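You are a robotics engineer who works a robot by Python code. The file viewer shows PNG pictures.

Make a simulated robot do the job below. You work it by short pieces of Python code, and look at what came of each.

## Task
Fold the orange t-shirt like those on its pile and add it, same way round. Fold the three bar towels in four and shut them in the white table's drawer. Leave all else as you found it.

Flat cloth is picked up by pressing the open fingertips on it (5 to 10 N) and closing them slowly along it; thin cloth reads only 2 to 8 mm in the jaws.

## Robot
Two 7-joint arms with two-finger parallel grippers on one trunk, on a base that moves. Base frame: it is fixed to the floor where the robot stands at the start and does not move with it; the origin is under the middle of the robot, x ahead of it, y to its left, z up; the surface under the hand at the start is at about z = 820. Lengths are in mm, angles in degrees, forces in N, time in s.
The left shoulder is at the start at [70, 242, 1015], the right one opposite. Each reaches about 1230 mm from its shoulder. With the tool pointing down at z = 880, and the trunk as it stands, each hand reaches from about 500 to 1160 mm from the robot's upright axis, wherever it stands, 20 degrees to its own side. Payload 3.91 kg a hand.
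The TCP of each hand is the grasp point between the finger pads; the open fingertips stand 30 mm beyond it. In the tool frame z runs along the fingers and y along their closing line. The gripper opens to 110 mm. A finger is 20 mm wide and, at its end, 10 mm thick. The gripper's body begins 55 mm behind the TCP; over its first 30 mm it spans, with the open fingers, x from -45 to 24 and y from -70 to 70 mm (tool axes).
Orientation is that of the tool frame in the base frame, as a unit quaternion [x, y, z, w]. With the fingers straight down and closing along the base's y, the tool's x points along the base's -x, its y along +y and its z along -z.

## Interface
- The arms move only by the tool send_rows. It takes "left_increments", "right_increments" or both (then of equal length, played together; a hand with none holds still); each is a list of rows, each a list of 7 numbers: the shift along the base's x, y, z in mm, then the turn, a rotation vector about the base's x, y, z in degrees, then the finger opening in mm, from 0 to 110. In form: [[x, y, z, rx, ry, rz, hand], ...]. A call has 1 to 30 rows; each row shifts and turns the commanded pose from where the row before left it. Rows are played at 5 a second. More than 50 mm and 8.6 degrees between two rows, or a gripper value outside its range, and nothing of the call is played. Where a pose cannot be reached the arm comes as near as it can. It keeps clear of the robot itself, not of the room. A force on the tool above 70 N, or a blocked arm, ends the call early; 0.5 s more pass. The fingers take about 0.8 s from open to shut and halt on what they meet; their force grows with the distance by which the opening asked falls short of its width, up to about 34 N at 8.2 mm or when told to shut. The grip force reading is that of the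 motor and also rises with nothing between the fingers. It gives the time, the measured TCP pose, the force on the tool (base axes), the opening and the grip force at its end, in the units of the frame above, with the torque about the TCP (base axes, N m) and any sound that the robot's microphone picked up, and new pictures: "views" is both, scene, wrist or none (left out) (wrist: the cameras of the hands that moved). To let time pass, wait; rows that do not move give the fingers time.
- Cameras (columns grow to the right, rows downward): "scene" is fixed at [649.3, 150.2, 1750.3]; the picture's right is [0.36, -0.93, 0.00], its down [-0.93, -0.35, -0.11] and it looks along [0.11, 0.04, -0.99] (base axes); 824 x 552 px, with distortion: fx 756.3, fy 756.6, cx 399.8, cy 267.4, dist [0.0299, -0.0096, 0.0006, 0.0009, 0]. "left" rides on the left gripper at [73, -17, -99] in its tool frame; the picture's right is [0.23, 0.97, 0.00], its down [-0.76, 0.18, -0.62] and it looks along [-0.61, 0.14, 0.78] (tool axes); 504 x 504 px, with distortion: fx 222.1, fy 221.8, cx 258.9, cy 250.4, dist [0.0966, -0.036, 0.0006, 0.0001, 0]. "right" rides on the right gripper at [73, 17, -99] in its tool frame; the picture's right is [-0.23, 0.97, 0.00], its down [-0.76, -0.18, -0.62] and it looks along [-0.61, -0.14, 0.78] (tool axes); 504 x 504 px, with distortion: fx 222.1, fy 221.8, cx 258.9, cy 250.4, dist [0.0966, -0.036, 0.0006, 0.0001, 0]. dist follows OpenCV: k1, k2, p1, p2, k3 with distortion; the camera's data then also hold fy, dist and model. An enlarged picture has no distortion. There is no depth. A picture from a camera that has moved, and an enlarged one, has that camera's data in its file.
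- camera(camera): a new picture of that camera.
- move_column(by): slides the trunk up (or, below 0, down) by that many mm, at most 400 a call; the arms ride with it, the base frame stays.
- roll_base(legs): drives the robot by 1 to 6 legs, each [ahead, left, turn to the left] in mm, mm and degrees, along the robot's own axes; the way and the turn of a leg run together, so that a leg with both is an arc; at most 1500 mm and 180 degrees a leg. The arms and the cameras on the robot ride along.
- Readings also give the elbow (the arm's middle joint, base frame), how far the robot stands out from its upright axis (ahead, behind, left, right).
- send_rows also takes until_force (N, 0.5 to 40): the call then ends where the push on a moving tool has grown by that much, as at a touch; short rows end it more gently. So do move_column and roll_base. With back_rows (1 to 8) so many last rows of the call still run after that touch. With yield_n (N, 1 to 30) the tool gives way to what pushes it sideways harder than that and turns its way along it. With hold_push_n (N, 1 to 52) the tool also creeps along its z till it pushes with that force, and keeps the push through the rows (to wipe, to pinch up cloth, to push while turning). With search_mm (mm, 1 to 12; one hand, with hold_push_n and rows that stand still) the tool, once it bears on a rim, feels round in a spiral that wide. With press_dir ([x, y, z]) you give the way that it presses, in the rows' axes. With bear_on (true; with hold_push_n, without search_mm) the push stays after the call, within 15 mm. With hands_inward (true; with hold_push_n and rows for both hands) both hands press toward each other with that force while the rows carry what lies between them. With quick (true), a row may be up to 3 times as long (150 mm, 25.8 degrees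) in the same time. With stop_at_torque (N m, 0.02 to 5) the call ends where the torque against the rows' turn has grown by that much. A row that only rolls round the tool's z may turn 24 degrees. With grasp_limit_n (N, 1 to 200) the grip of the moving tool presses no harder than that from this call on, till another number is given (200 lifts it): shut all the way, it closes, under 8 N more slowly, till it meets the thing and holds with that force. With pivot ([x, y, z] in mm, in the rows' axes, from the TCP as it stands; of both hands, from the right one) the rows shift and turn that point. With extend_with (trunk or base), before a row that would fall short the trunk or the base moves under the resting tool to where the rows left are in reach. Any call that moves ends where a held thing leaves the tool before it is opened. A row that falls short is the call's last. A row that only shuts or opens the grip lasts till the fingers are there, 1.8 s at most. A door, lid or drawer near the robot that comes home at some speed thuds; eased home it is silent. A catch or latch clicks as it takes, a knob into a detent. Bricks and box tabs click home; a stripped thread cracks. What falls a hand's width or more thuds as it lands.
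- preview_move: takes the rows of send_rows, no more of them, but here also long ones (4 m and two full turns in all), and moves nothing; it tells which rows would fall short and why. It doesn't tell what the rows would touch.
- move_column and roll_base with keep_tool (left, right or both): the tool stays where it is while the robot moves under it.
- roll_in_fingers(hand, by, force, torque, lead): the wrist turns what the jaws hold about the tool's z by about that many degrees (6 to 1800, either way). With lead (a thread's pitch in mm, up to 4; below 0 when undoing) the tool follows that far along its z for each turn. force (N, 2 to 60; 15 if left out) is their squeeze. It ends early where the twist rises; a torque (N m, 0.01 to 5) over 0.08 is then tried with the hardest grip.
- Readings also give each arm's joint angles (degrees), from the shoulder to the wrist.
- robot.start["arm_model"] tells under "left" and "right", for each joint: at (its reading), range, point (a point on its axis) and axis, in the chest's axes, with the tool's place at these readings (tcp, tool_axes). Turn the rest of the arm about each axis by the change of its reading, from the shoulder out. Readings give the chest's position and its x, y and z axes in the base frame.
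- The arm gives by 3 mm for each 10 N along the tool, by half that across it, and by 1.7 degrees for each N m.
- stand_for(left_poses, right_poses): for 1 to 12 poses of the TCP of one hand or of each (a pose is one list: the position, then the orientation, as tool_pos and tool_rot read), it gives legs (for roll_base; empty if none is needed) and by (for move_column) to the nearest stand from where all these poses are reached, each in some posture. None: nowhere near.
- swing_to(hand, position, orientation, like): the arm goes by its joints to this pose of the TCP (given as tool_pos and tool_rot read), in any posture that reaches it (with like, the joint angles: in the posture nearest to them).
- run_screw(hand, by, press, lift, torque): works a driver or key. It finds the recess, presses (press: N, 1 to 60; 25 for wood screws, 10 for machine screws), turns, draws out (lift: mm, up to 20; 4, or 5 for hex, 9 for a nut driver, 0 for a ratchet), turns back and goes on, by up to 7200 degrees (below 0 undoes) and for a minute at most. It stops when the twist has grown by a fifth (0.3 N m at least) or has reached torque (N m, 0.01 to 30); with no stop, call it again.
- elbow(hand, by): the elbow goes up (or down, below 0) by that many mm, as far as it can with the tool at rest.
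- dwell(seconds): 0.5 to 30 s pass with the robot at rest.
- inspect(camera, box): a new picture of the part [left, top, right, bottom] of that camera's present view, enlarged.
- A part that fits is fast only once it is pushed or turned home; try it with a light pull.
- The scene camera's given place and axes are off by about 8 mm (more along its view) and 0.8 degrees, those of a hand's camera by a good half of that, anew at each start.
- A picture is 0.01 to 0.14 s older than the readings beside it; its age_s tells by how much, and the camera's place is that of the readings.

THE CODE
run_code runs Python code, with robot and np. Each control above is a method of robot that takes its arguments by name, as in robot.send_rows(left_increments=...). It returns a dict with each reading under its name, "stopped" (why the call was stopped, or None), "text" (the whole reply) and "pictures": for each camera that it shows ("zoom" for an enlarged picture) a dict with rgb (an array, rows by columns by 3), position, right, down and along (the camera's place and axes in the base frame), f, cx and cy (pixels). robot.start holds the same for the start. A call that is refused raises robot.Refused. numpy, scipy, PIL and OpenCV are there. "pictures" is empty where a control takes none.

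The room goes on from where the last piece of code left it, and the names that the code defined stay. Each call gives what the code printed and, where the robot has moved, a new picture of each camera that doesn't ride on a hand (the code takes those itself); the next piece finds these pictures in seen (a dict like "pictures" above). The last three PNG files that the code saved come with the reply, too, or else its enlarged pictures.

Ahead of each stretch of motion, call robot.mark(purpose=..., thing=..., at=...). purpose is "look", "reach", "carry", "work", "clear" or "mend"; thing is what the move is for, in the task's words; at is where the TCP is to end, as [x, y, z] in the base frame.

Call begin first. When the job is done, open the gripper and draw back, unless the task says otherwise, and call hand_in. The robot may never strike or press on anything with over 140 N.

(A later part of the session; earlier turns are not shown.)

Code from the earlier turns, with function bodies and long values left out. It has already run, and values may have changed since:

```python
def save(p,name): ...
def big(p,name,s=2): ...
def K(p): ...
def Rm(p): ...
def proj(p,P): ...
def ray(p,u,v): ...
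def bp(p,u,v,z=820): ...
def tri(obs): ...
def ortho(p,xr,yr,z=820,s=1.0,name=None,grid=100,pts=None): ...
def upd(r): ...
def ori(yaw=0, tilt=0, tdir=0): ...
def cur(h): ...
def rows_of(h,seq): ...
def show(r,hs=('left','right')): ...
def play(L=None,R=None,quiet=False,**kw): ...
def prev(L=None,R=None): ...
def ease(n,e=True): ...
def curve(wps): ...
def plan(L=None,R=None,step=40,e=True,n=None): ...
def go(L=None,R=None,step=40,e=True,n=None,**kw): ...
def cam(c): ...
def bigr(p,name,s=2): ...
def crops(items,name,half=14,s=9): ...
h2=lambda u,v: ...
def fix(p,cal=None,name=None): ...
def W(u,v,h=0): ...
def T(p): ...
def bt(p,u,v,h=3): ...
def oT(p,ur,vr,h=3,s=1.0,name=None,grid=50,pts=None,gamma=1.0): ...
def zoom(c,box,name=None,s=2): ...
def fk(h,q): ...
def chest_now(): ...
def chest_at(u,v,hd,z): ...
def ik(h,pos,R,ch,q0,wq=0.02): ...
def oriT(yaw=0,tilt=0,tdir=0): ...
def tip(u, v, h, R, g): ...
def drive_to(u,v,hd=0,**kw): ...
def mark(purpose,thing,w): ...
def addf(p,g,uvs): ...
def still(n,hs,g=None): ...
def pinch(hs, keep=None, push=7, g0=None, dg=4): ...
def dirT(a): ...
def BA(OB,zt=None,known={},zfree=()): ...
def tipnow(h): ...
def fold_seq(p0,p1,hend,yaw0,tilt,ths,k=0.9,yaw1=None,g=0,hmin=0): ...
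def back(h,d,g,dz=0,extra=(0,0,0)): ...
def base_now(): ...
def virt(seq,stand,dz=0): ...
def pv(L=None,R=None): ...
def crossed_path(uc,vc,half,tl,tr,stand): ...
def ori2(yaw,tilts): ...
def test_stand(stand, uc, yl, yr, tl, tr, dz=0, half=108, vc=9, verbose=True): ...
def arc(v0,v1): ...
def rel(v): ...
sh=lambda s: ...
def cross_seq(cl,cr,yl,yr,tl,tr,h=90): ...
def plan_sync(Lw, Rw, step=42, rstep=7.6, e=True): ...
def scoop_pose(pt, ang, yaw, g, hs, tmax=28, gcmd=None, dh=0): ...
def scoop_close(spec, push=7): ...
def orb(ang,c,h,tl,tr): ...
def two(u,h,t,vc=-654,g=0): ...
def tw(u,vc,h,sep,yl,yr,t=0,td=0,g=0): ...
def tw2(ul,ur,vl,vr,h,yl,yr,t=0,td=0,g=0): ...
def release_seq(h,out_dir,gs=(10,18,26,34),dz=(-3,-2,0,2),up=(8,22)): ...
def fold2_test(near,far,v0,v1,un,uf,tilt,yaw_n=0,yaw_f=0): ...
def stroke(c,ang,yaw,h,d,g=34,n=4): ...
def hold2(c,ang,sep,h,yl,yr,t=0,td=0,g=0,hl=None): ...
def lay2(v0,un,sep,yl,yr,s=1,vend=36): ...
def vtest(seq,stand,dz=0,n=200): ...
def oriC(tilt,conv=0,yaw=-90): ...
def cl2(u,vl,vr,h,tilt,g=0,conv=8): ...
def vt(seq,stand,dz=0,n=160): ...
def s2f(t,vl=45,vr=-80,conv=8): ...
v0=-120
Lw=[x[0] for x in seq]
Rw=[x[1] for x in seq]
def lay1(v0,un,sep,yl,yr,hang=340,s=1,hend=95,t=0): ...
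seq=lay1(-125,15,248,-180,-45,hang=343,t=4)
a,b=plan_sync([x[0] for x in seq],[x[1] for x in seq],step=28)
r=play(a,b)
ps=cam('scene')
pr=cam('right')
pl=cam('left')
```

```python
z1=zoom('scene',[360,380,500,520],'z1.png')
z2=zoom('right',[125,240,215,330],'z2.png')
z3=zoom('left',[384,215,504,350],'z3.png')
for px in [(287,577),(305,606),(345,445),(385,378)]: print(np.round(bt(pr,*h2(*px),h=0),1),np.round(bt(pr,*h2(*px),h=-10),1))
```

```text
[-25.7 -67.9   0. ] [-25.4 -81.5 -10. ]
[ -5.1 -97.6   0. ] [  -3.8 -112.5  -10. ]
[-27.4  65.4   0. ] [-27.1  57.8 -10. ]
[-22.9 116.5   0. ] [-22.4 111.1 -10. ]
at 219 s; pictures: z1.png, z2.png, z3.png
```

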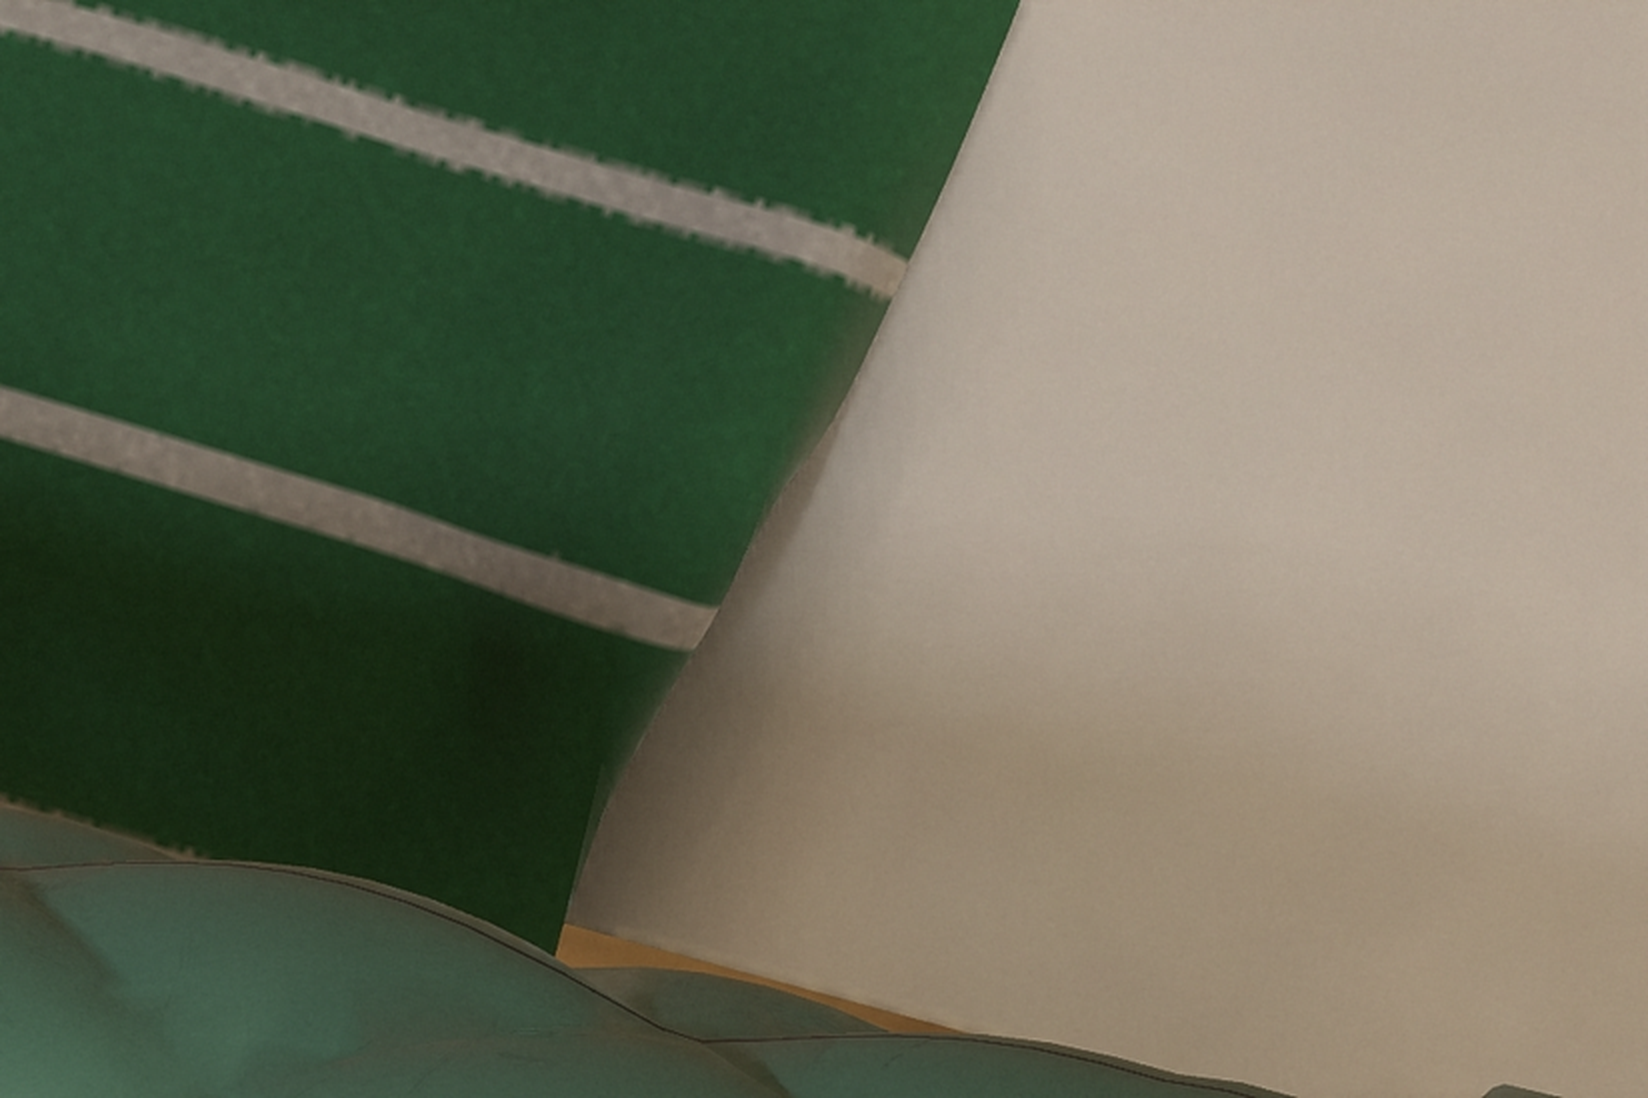

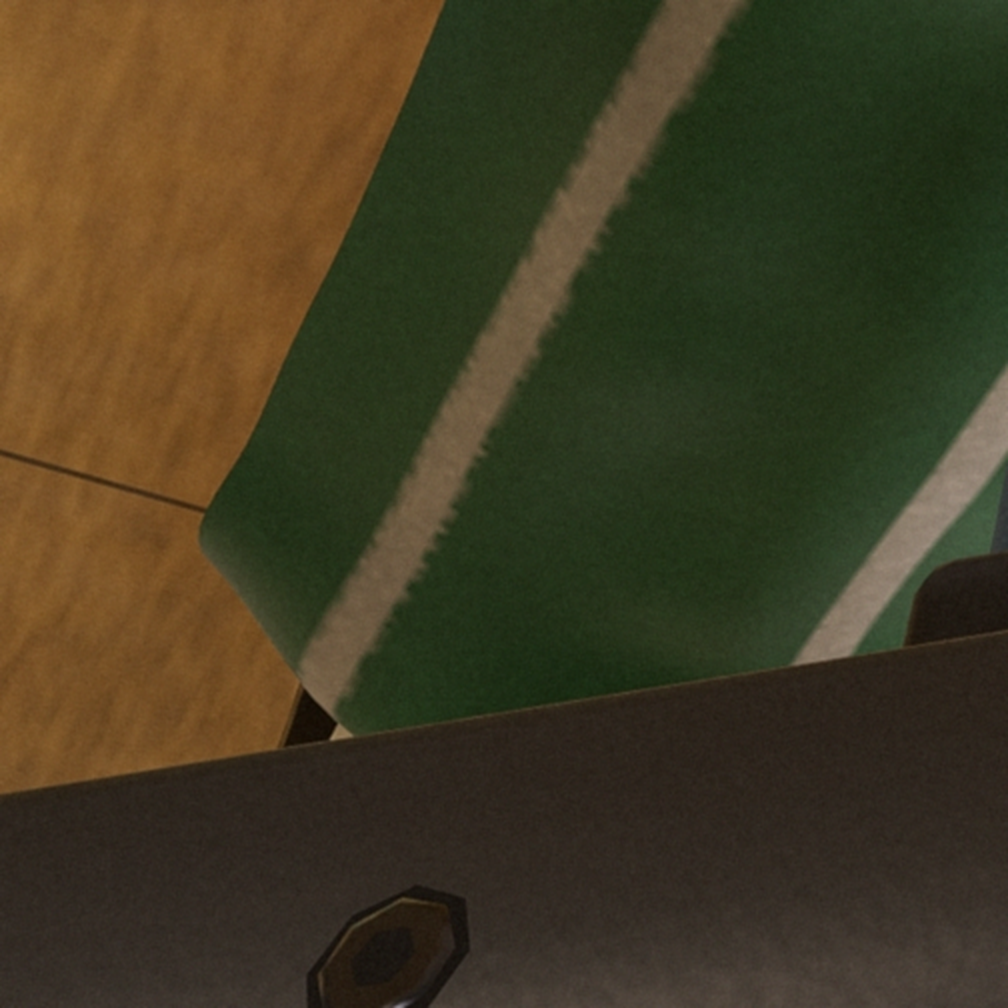

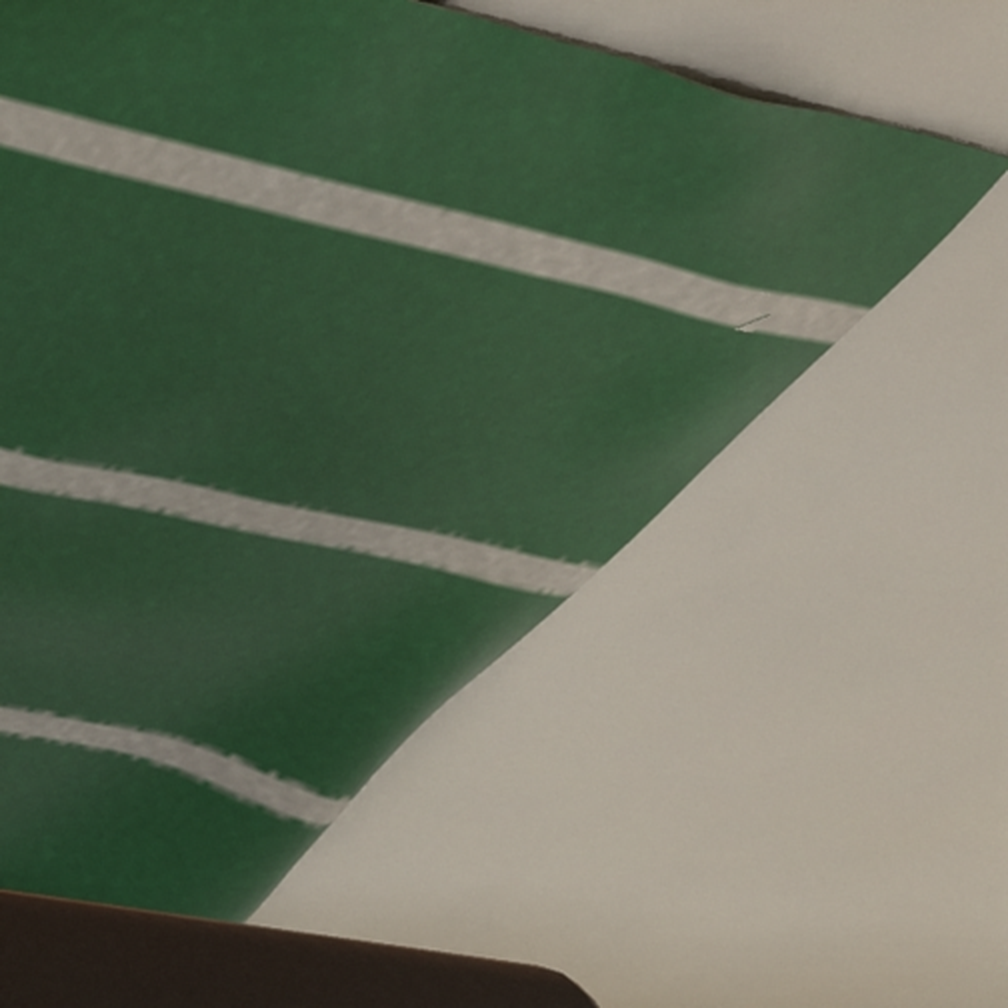

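```python
seq=[tw2(263,15,225,225,88,-180,-45,4,0),tw2(263,15,275,275,80,-180,-45,4,0)]
mark('work','green bar towel',seq[-1][1])
a,b=plan_sync([x[0] for x in seq],[x[1] for x in seq],step=22)
print(prev(a,b)['text'][:100])
r=play(a,b)
ps=cam('scene'); pr=cam('right'); pl=cam('left')
oT(ps,(-80,380),(-200,360),h=2,s=2,name='o.png'); big(pr,'r.png'); big(pl,'l.png')
```

```text
PREVIEW every row is in reach
every row is in reach
t 220.6 stopped None
  left [720.8, 467.9, 930.4] F [-0.1, -0.8, -0.2] open 2.7 gf 5.5 J [84.6, 46.7, -91.5, 91.2, 82.5, -81.6, -134.7] elb [286.0, 744.0, 1180.0]
  right [474.2, 443.1, 929.5] F [0.4, -0.2, -0.6] open 2.7 gf 3.5 J [98.1, -2.1, -107.8, 95.7, -88.2, 71.7, -38.2] elb [505.0, -36.0, 1283.0]
  >> left joints allow a turn about the tool's z of: [30.0, -310.0] | right joints allow a turn about the tool's z of: [210.0, -130.0]
at 221 s; pictures: scene, o.png, r.png, l.png
```

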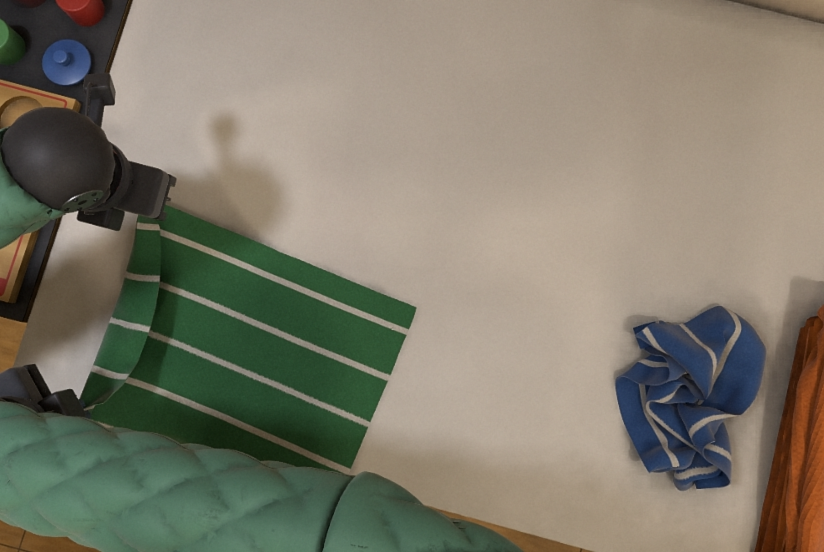

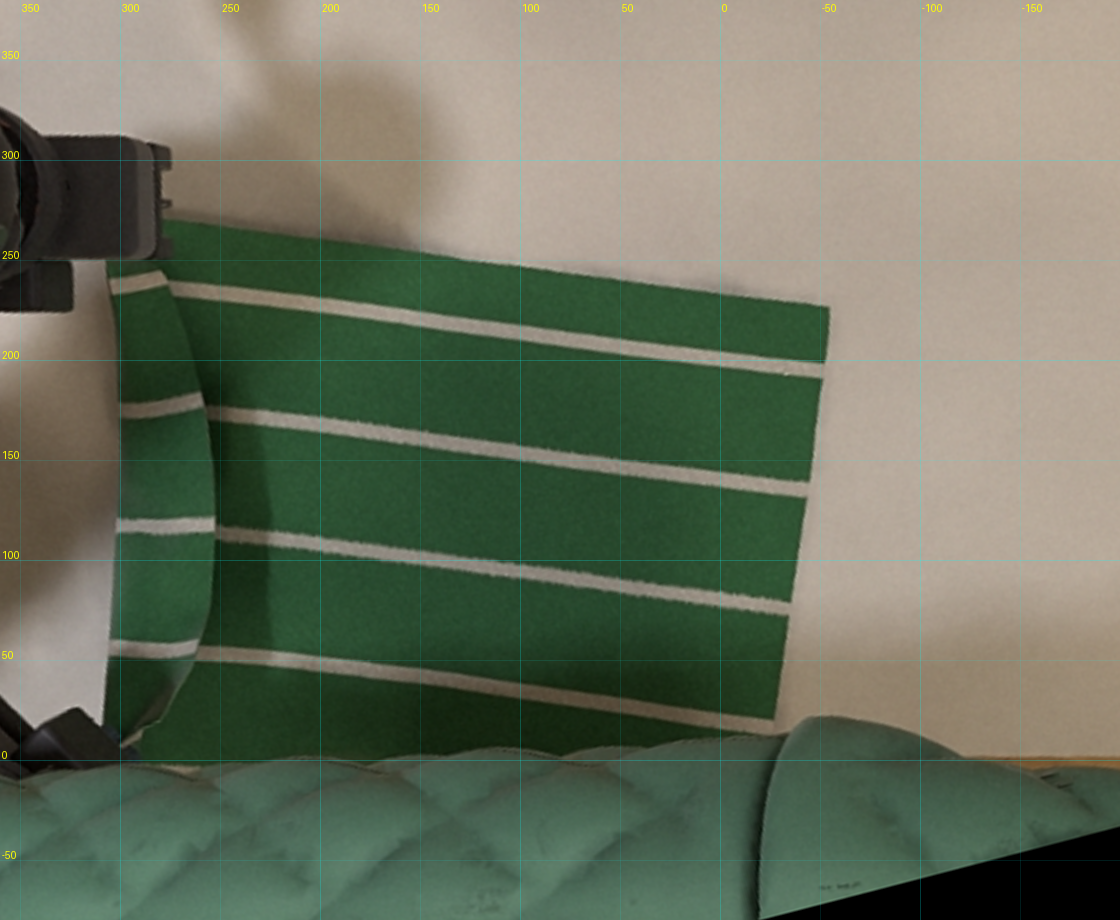

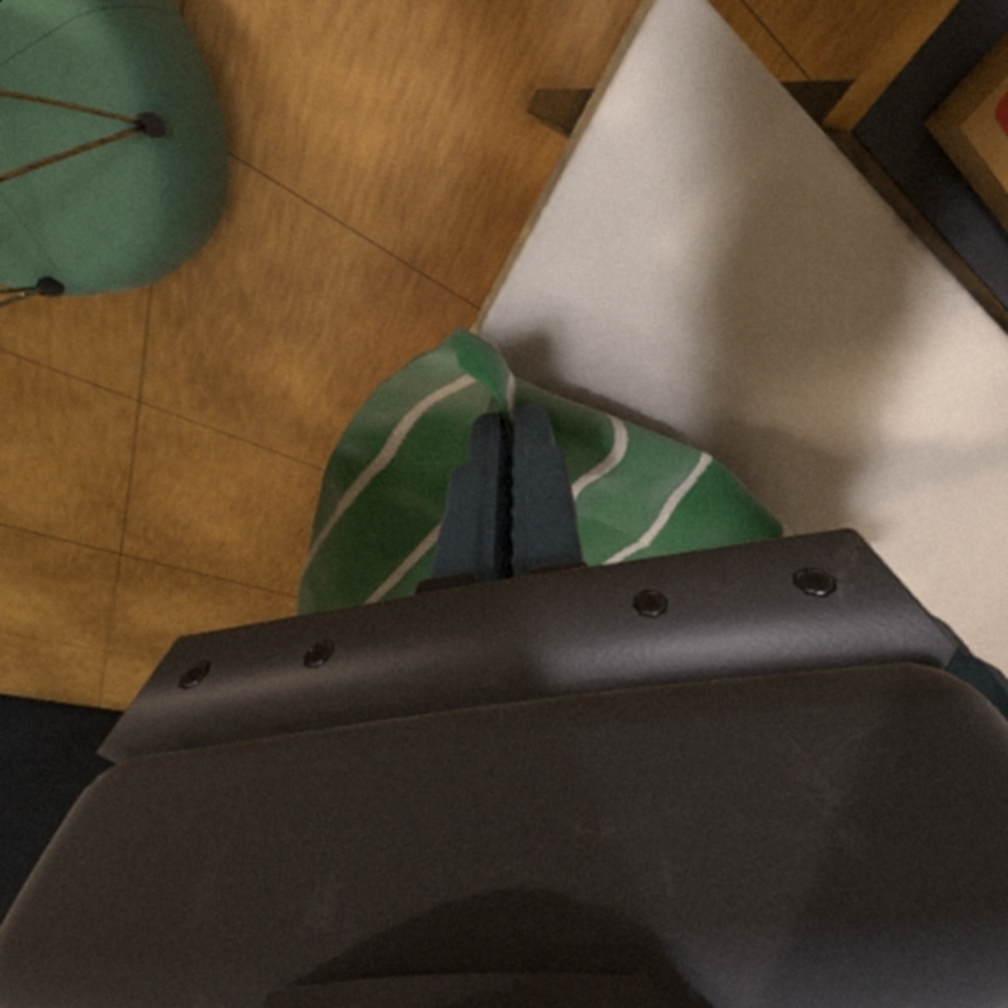

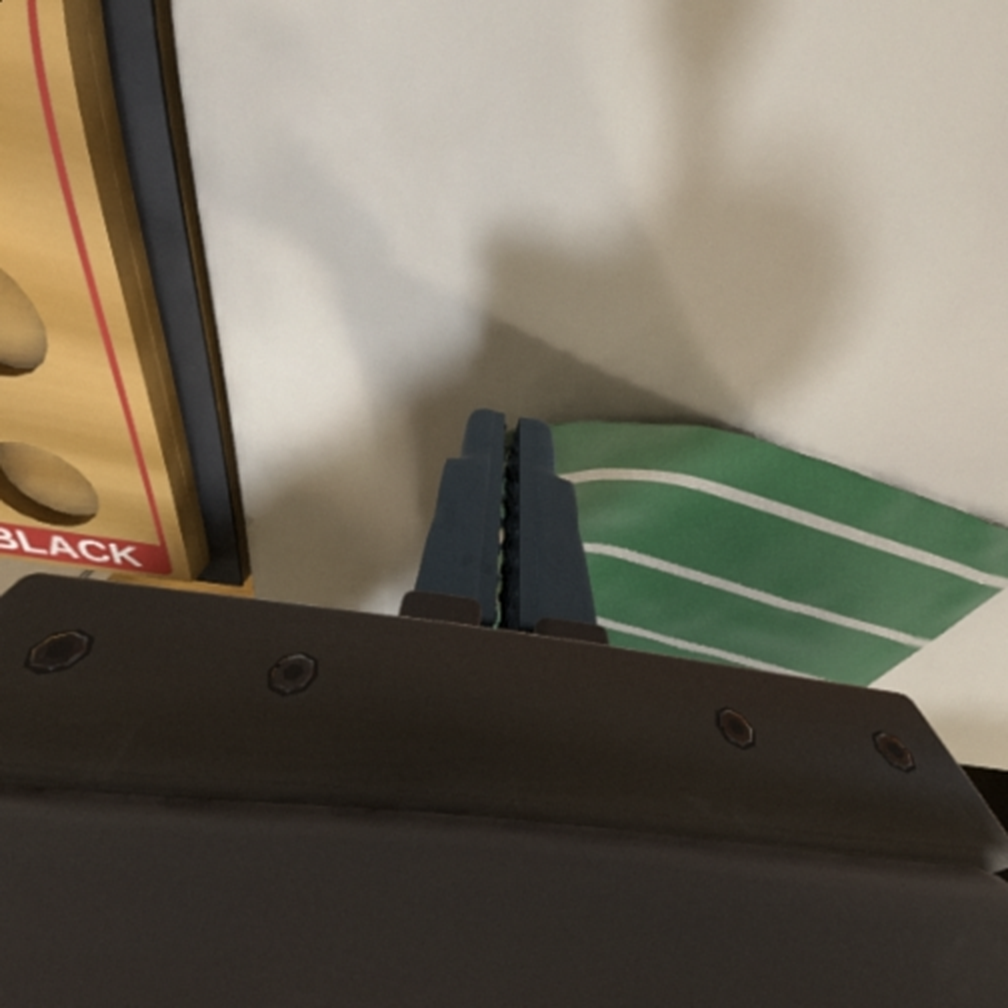

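```python
def twd(un,sep,v,h,dv,dh,yl,yr,t=0,td=0,g=0):
    return (tip(un+sep,v+dv,h+dh,oriT(yl,t,td),g),tip(un,v,h,oriT(yr,t,td),g))
seq=[twd(20,247,200,150,10,5,-180,-45,4),twd(26,247,100,250,10,12,-180,-45,4),twd(26,247,5,330,4,15,-180,-45,4),twd(20,247,-70,362,0,15,-180,-45,4),twd(17,247,-160,362,0,15,-180,-45,4)]
mark('mend','green bar towel',seq[-1][1])
a,b=plan_sync([x[0] for x in seq],[x[1] for x in seq],step=34)
print(len(a),prev(a,b)['text'][:100])
r=play(a,b)
ps=cam('scene'); pr=cam('right'); pl=cam('left')
big(ps,'s.png'); big(pr,'r.png'); big(pl,'l.png')
```

```text
PREVIEW every row is in reach
19 every row is in reach
t 225.8 stopped None
  left [765.9, 36.4, 1226.8] F [0.3, -0.4, -0.3] open 2.7 gf 5.1 J [101.7, 8.5, -84.5, 71.3, 94.9, -98.6, -116.4] elb [450.0, 434.0, 1330.0]
  right [519.8, 9.9, 1212.5] F [0.5, 0.3, -0.8] open 2.7 gf 3.2 J [117.8, 46.5, -99.0, 122.0, -72.4, 88.6, -61.2] elb [368.0, -475.0, 1398.0]
  >> left joints allow a turn about the tool's z of: [50.0, -290.0] | right joints allow a turn about the tool's z of: [250.0, -110.0]
at 227 s; pictures: scene, s.png, r.png, l.png
```

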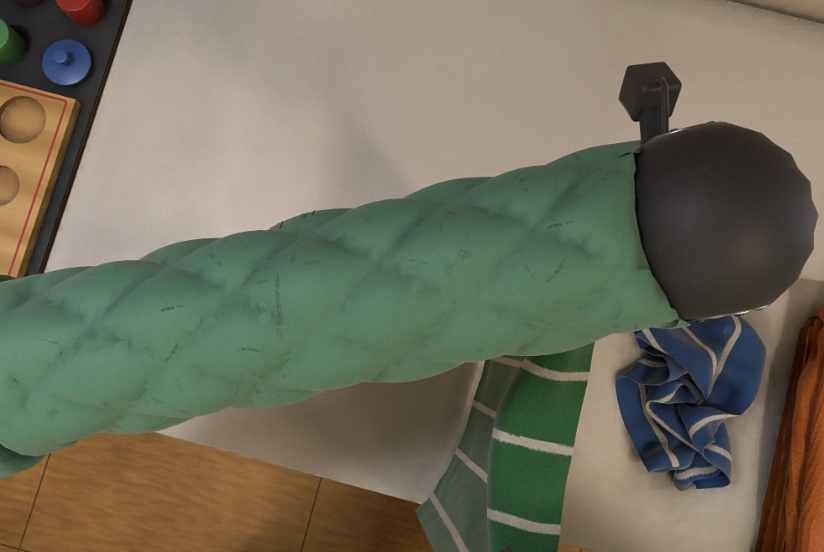

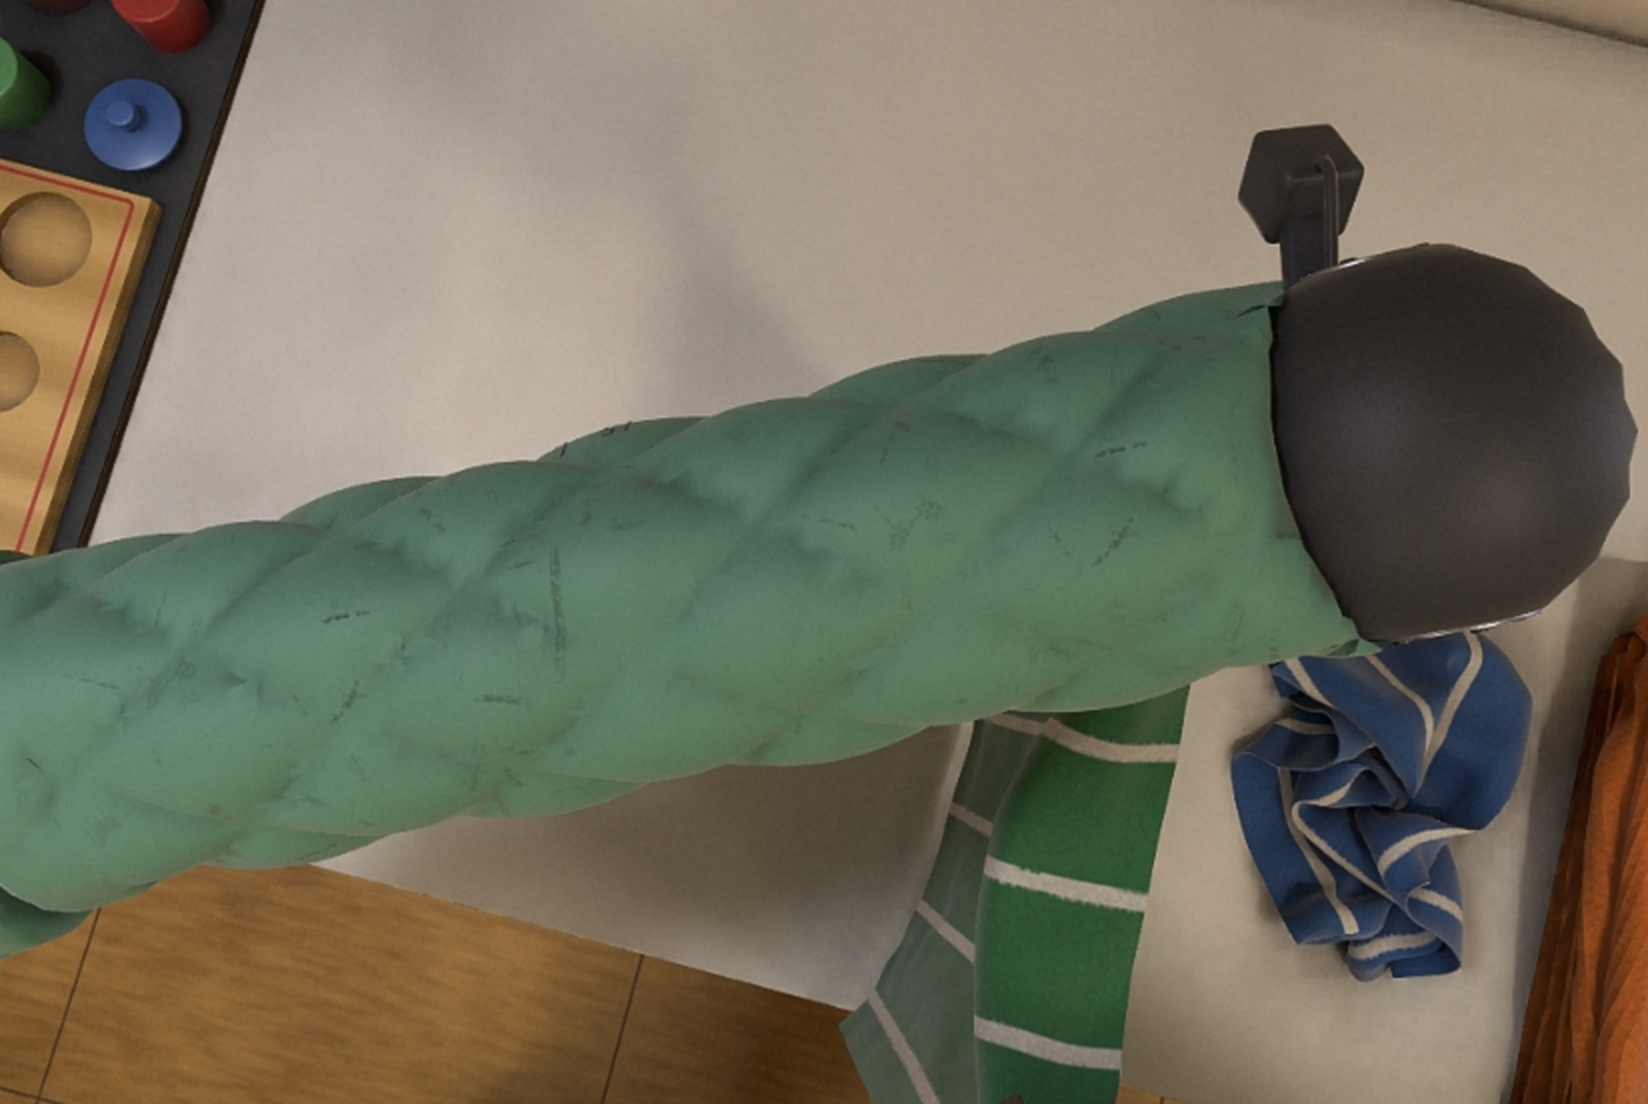

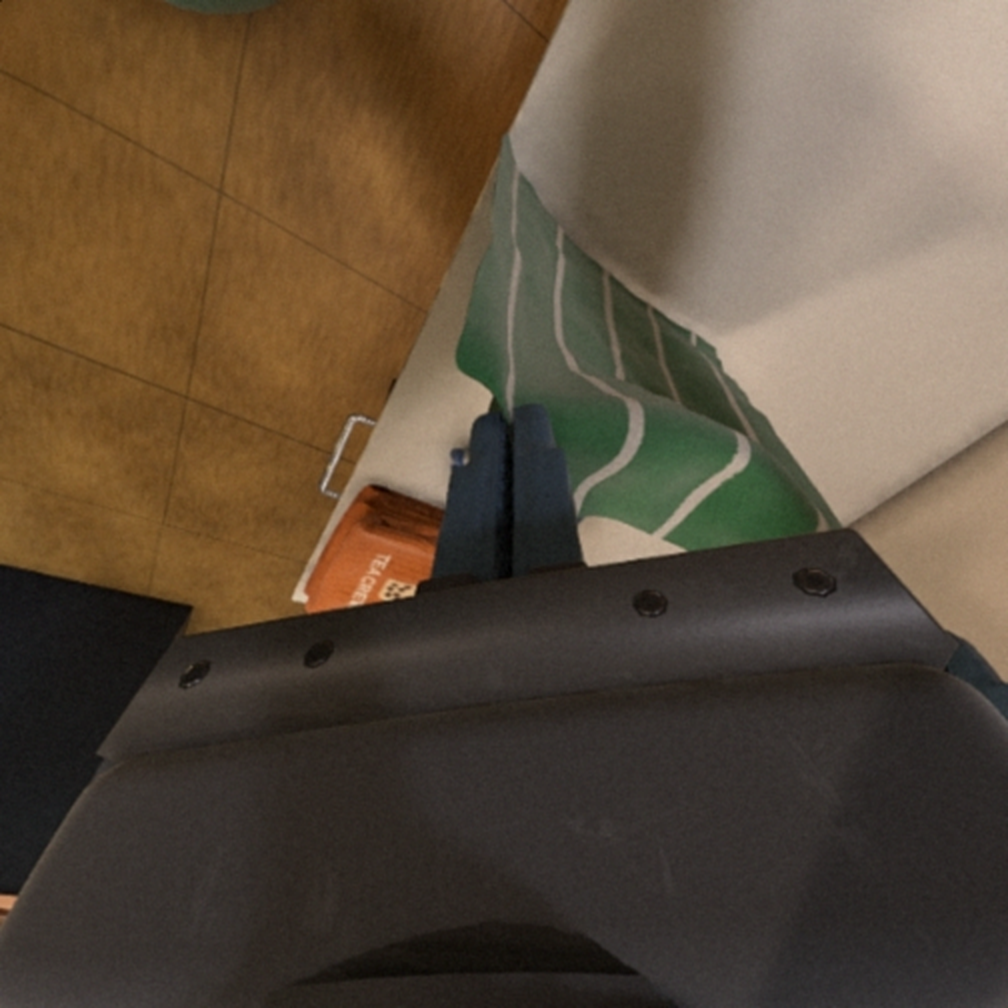

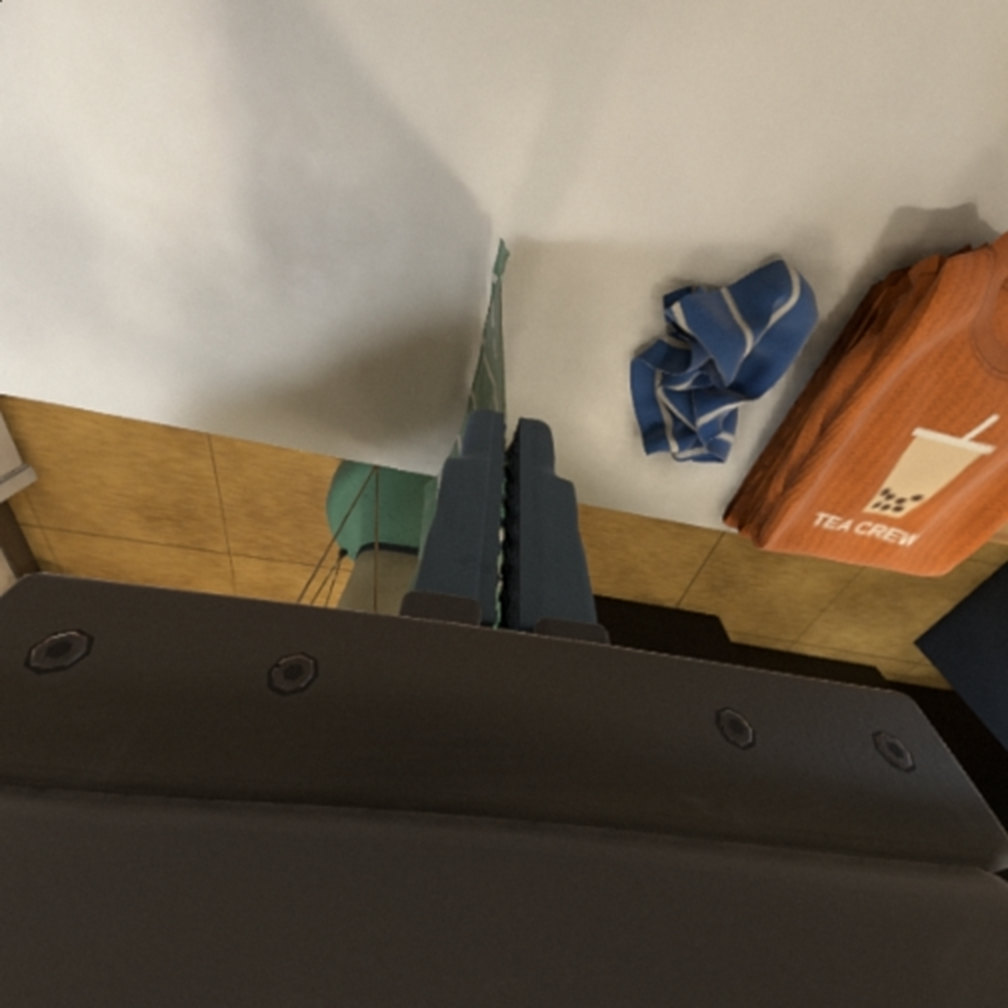

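```python
r=tri([(fix(ps),*h2(840,1025)),(fix(pr),*h2(507,134))]); print('near bottom',T(r[0]),r[1])
r=tri([(fix(pl),*h2(502,238)),(fix(pr),*h2(716,349))]); print('far bottom',T(r[0]),r[1])
for sp,rp in [((872,992),(519,173)),((919,904),(560,229)),((950,807),(606,271)),((987,720),(650,306))]:
    r=tri([(fix(ps),*h2(*sp)),(fix(pr),*h2(*rp))]); print(T(r[0]),r[1])
print(tipnow('left'),tipnow('right'))
```

```text
near bottom [  -1.  -110.4   47.1] [5.6962119456022835, 5.696211945602308]
far bottom [ 283.2 -142.3   27.1] [4.3182698485926165, 4.318269848592603]
[  19.6 -125.2   34.9] [5.0994612605771, 5.099461260577064]
[  73.4 -140.3   22.7] [5.535458003874991, 5.5354580038749965]
[ 132.4 -144.9   20.6] [5.211389068920118, 5.211389068920111]
[ 186.9 -148.8   34. ] [8.483139029648612, 8.483139029648608]
[ 263.6 -159.   376.9] [  16.2 -160.4  362.6]
at 227 s; pictures: none, as the robot has not moved
```

```python
seq=[twd(15,247,-125,343,2,12,-180,-45,4),twd(15,247,-70,329,6,11,-180,-45,4),twd(15,247,-15,308,10,10,-180,-45,4),twd(15,247,35,272,12,9,-180,-45,4)]
mark('work','green bar towel',W(15,205,125))
a,b=plan_sync([x[0] for x in seq],[x[1] for x in seq],step=24)
print(len(a))
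r=play(a,b)
ps=cam('scene'); pr=cam('right'); pl=cam('left')
oT(ps,(-80,380),(-260,300),h=2,s=2,name='o.png'); big(pr,'r.png'); big(pl,'l.png')
```

```text
12
t 230.7 stopped None
  left [744.0, 240.6, 1130.1] F [-0.1, -0.6, 0.0] open 2.7 gf 4.8 J [96.2, 28.8, -87.0, 87.8, 90.9, -94.0, -120.8] elb [392.0, 614.0, 1273.0]
  right [498.2, 204.3, 1121.6] F [0.5, 0.0, -0.6] open 2.7 gf 3.7 J [111.2, 25.3, -101.1, 116.6, -78.2, 80.0, -46.2] elb [468.0, -294.0, 1393.0]
  >> left joints allow a turn about the tool's z of: [50.0, -290.0] | right joints allow a turn about the tool's z of: [250.0, -120.0]
at 231 s; pictures: scene, o.png, r.png, l.png
```

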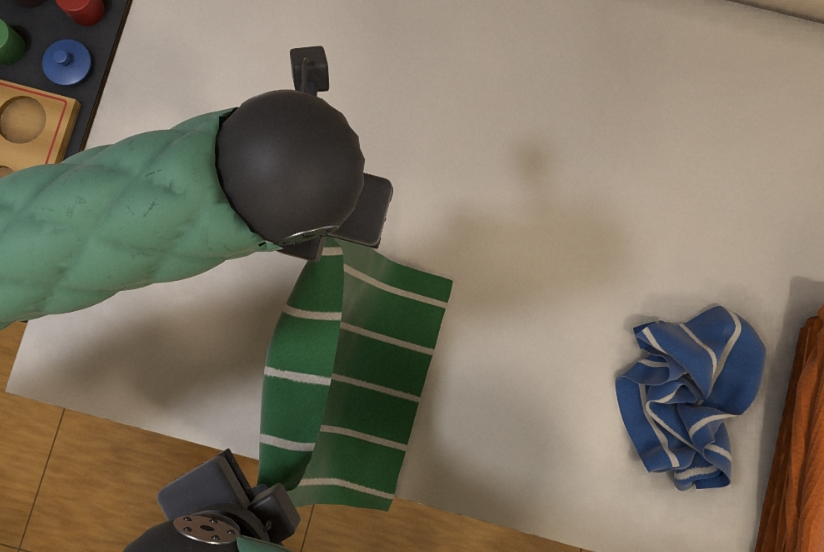

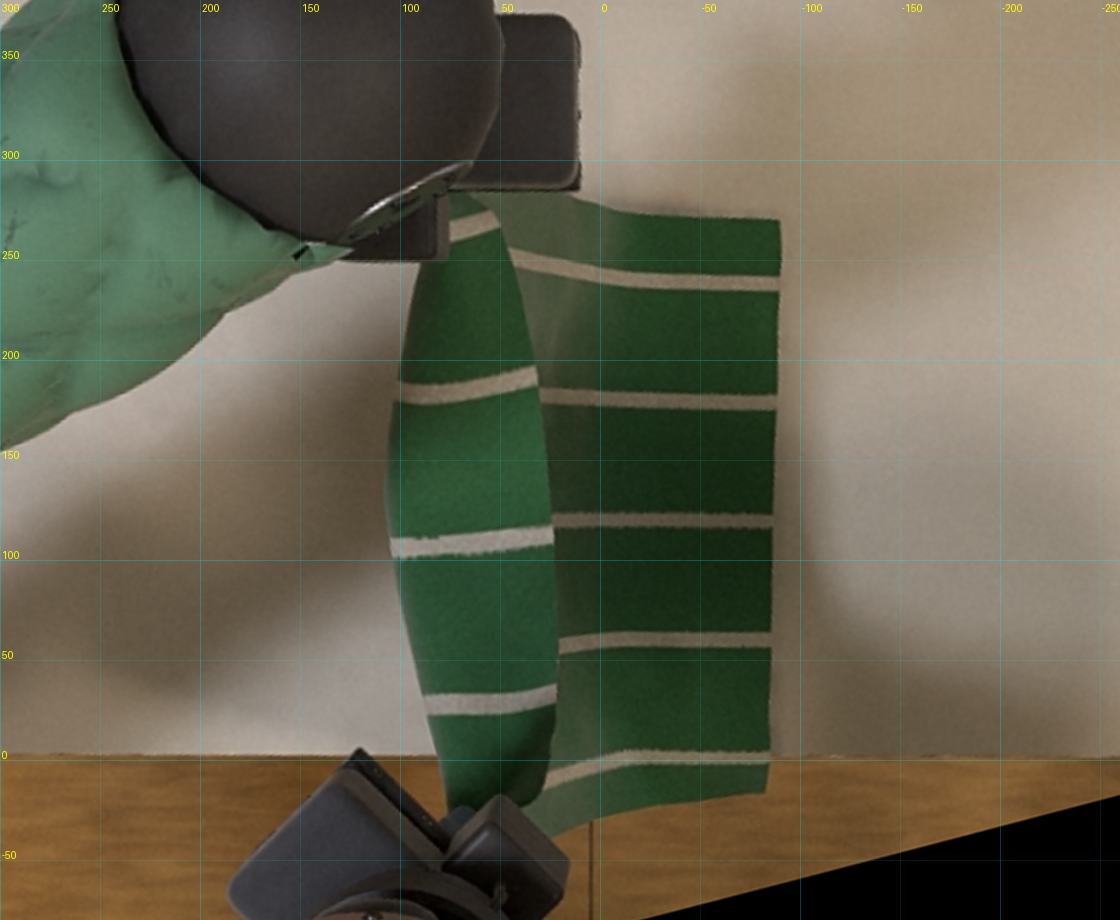

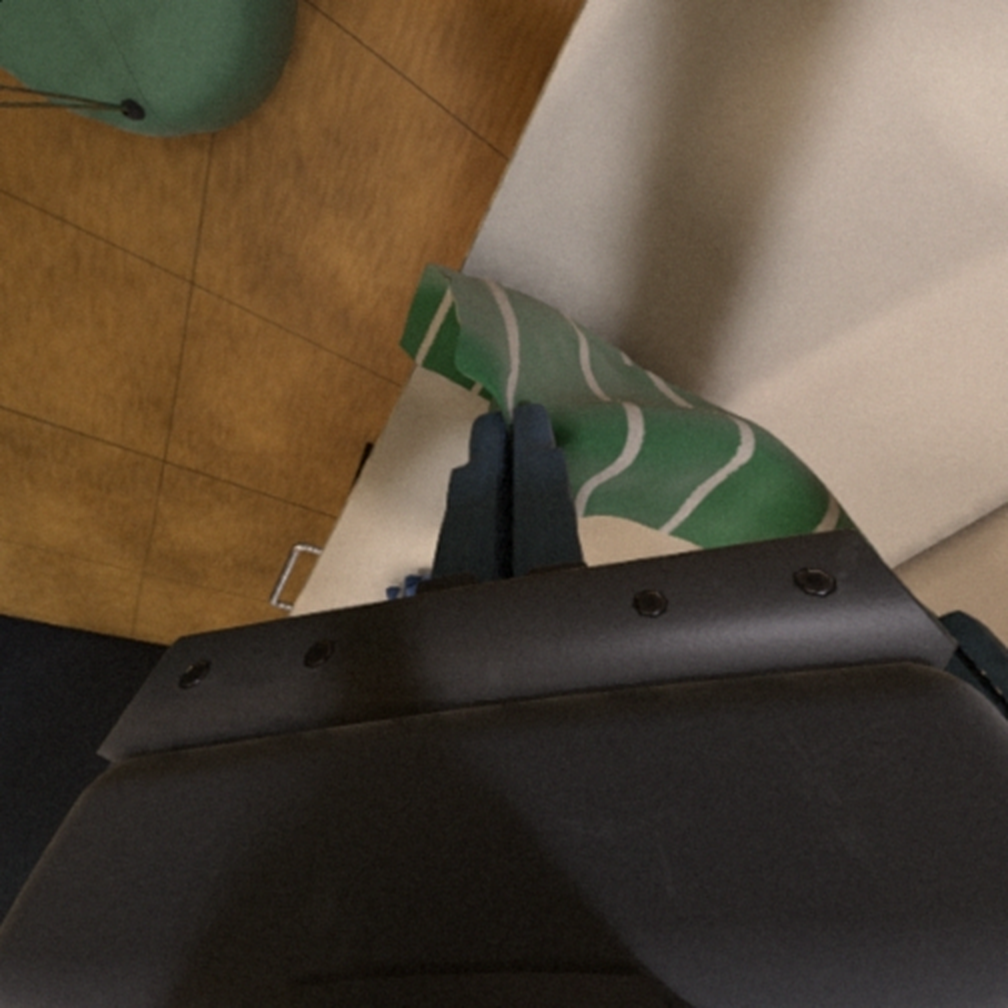

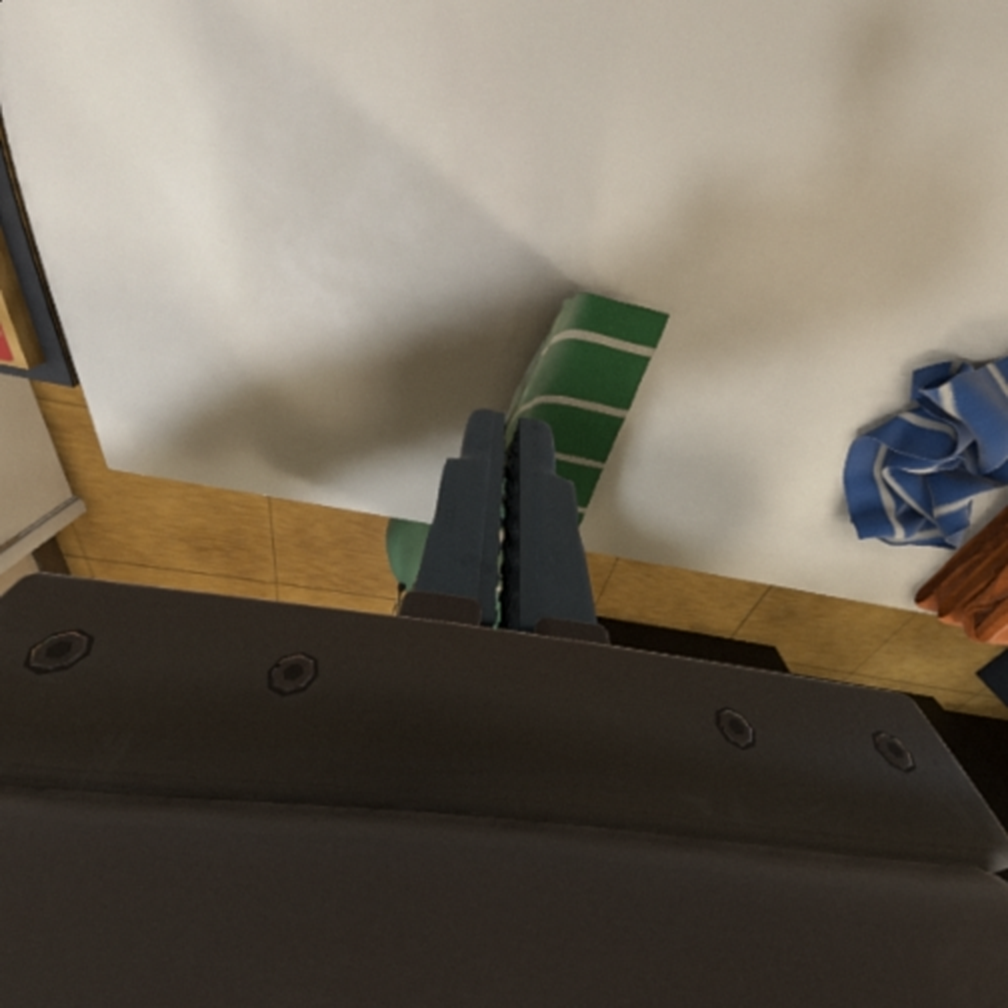

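```python
seq=[twd(15,247,110,197,12,7,-180,-45,2),twd(15,247,170,135,12,5,-180,-45,0),twd(15,247,200,102,12,3,-180,-45,0),
     twd(15,247,160,120,6,7,-180,-45,0),twd(14,247,104,132,-3,11,-180,-45,4,-90),twd(14,247,52,122,-8,10,-180,-45,10,-90),twd(13,247,2,92,-12,7,-180,-45,16,-90),twd(13,247,-26,56,-14,3,-180,-45,20,-90),twd(13,247,-34,34,-15,1,-180,-45,18,-90)]
mark('work','green bar towel',seq[-1][1])
a,b=plan_sync([x[0] for x in seq],[x[1] for x in seq],step=26)
print(len(a),prev(a,b)['text'][:100])
r=play(a,b)
ps=cam('scene'); pr=cam('right'); pl=cam('left')
oT(ps,(-80,380),(-260,300),h=2,s=2,name='o.png'); big(pr,'r.png'); big(pl,'l.png')
```

```text
PREVIEW every row is in reach
24 every row is in reach
t 236.0 stopped None
  left [751.4, 154.8, 884.1] F [0.1, -0.1, -0.2] open 2.7 gf 6.1 J [77.3, 25.3, -86.4, 83.4, 88.4, -71.0, -124.3] elb [400.0, 584.0, 1110.0]
  right [504.9, 144.2, 882.7] F [0.2, 0.3, -0.2] open 2.7 gf 3.3 J [101.1, 19.6, -119.2, 113.6, -90.6, 80.7, -43.8] elb [504.0, -243.0, 1301.0]
  >> left joints allow a turn about the tool's z of: [40.0, -290.0] | right joints allow a turn about the tool's z of: [220.0, -120.0]
at 236 s; pictures: scene, o.png, r.png, l.png
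```

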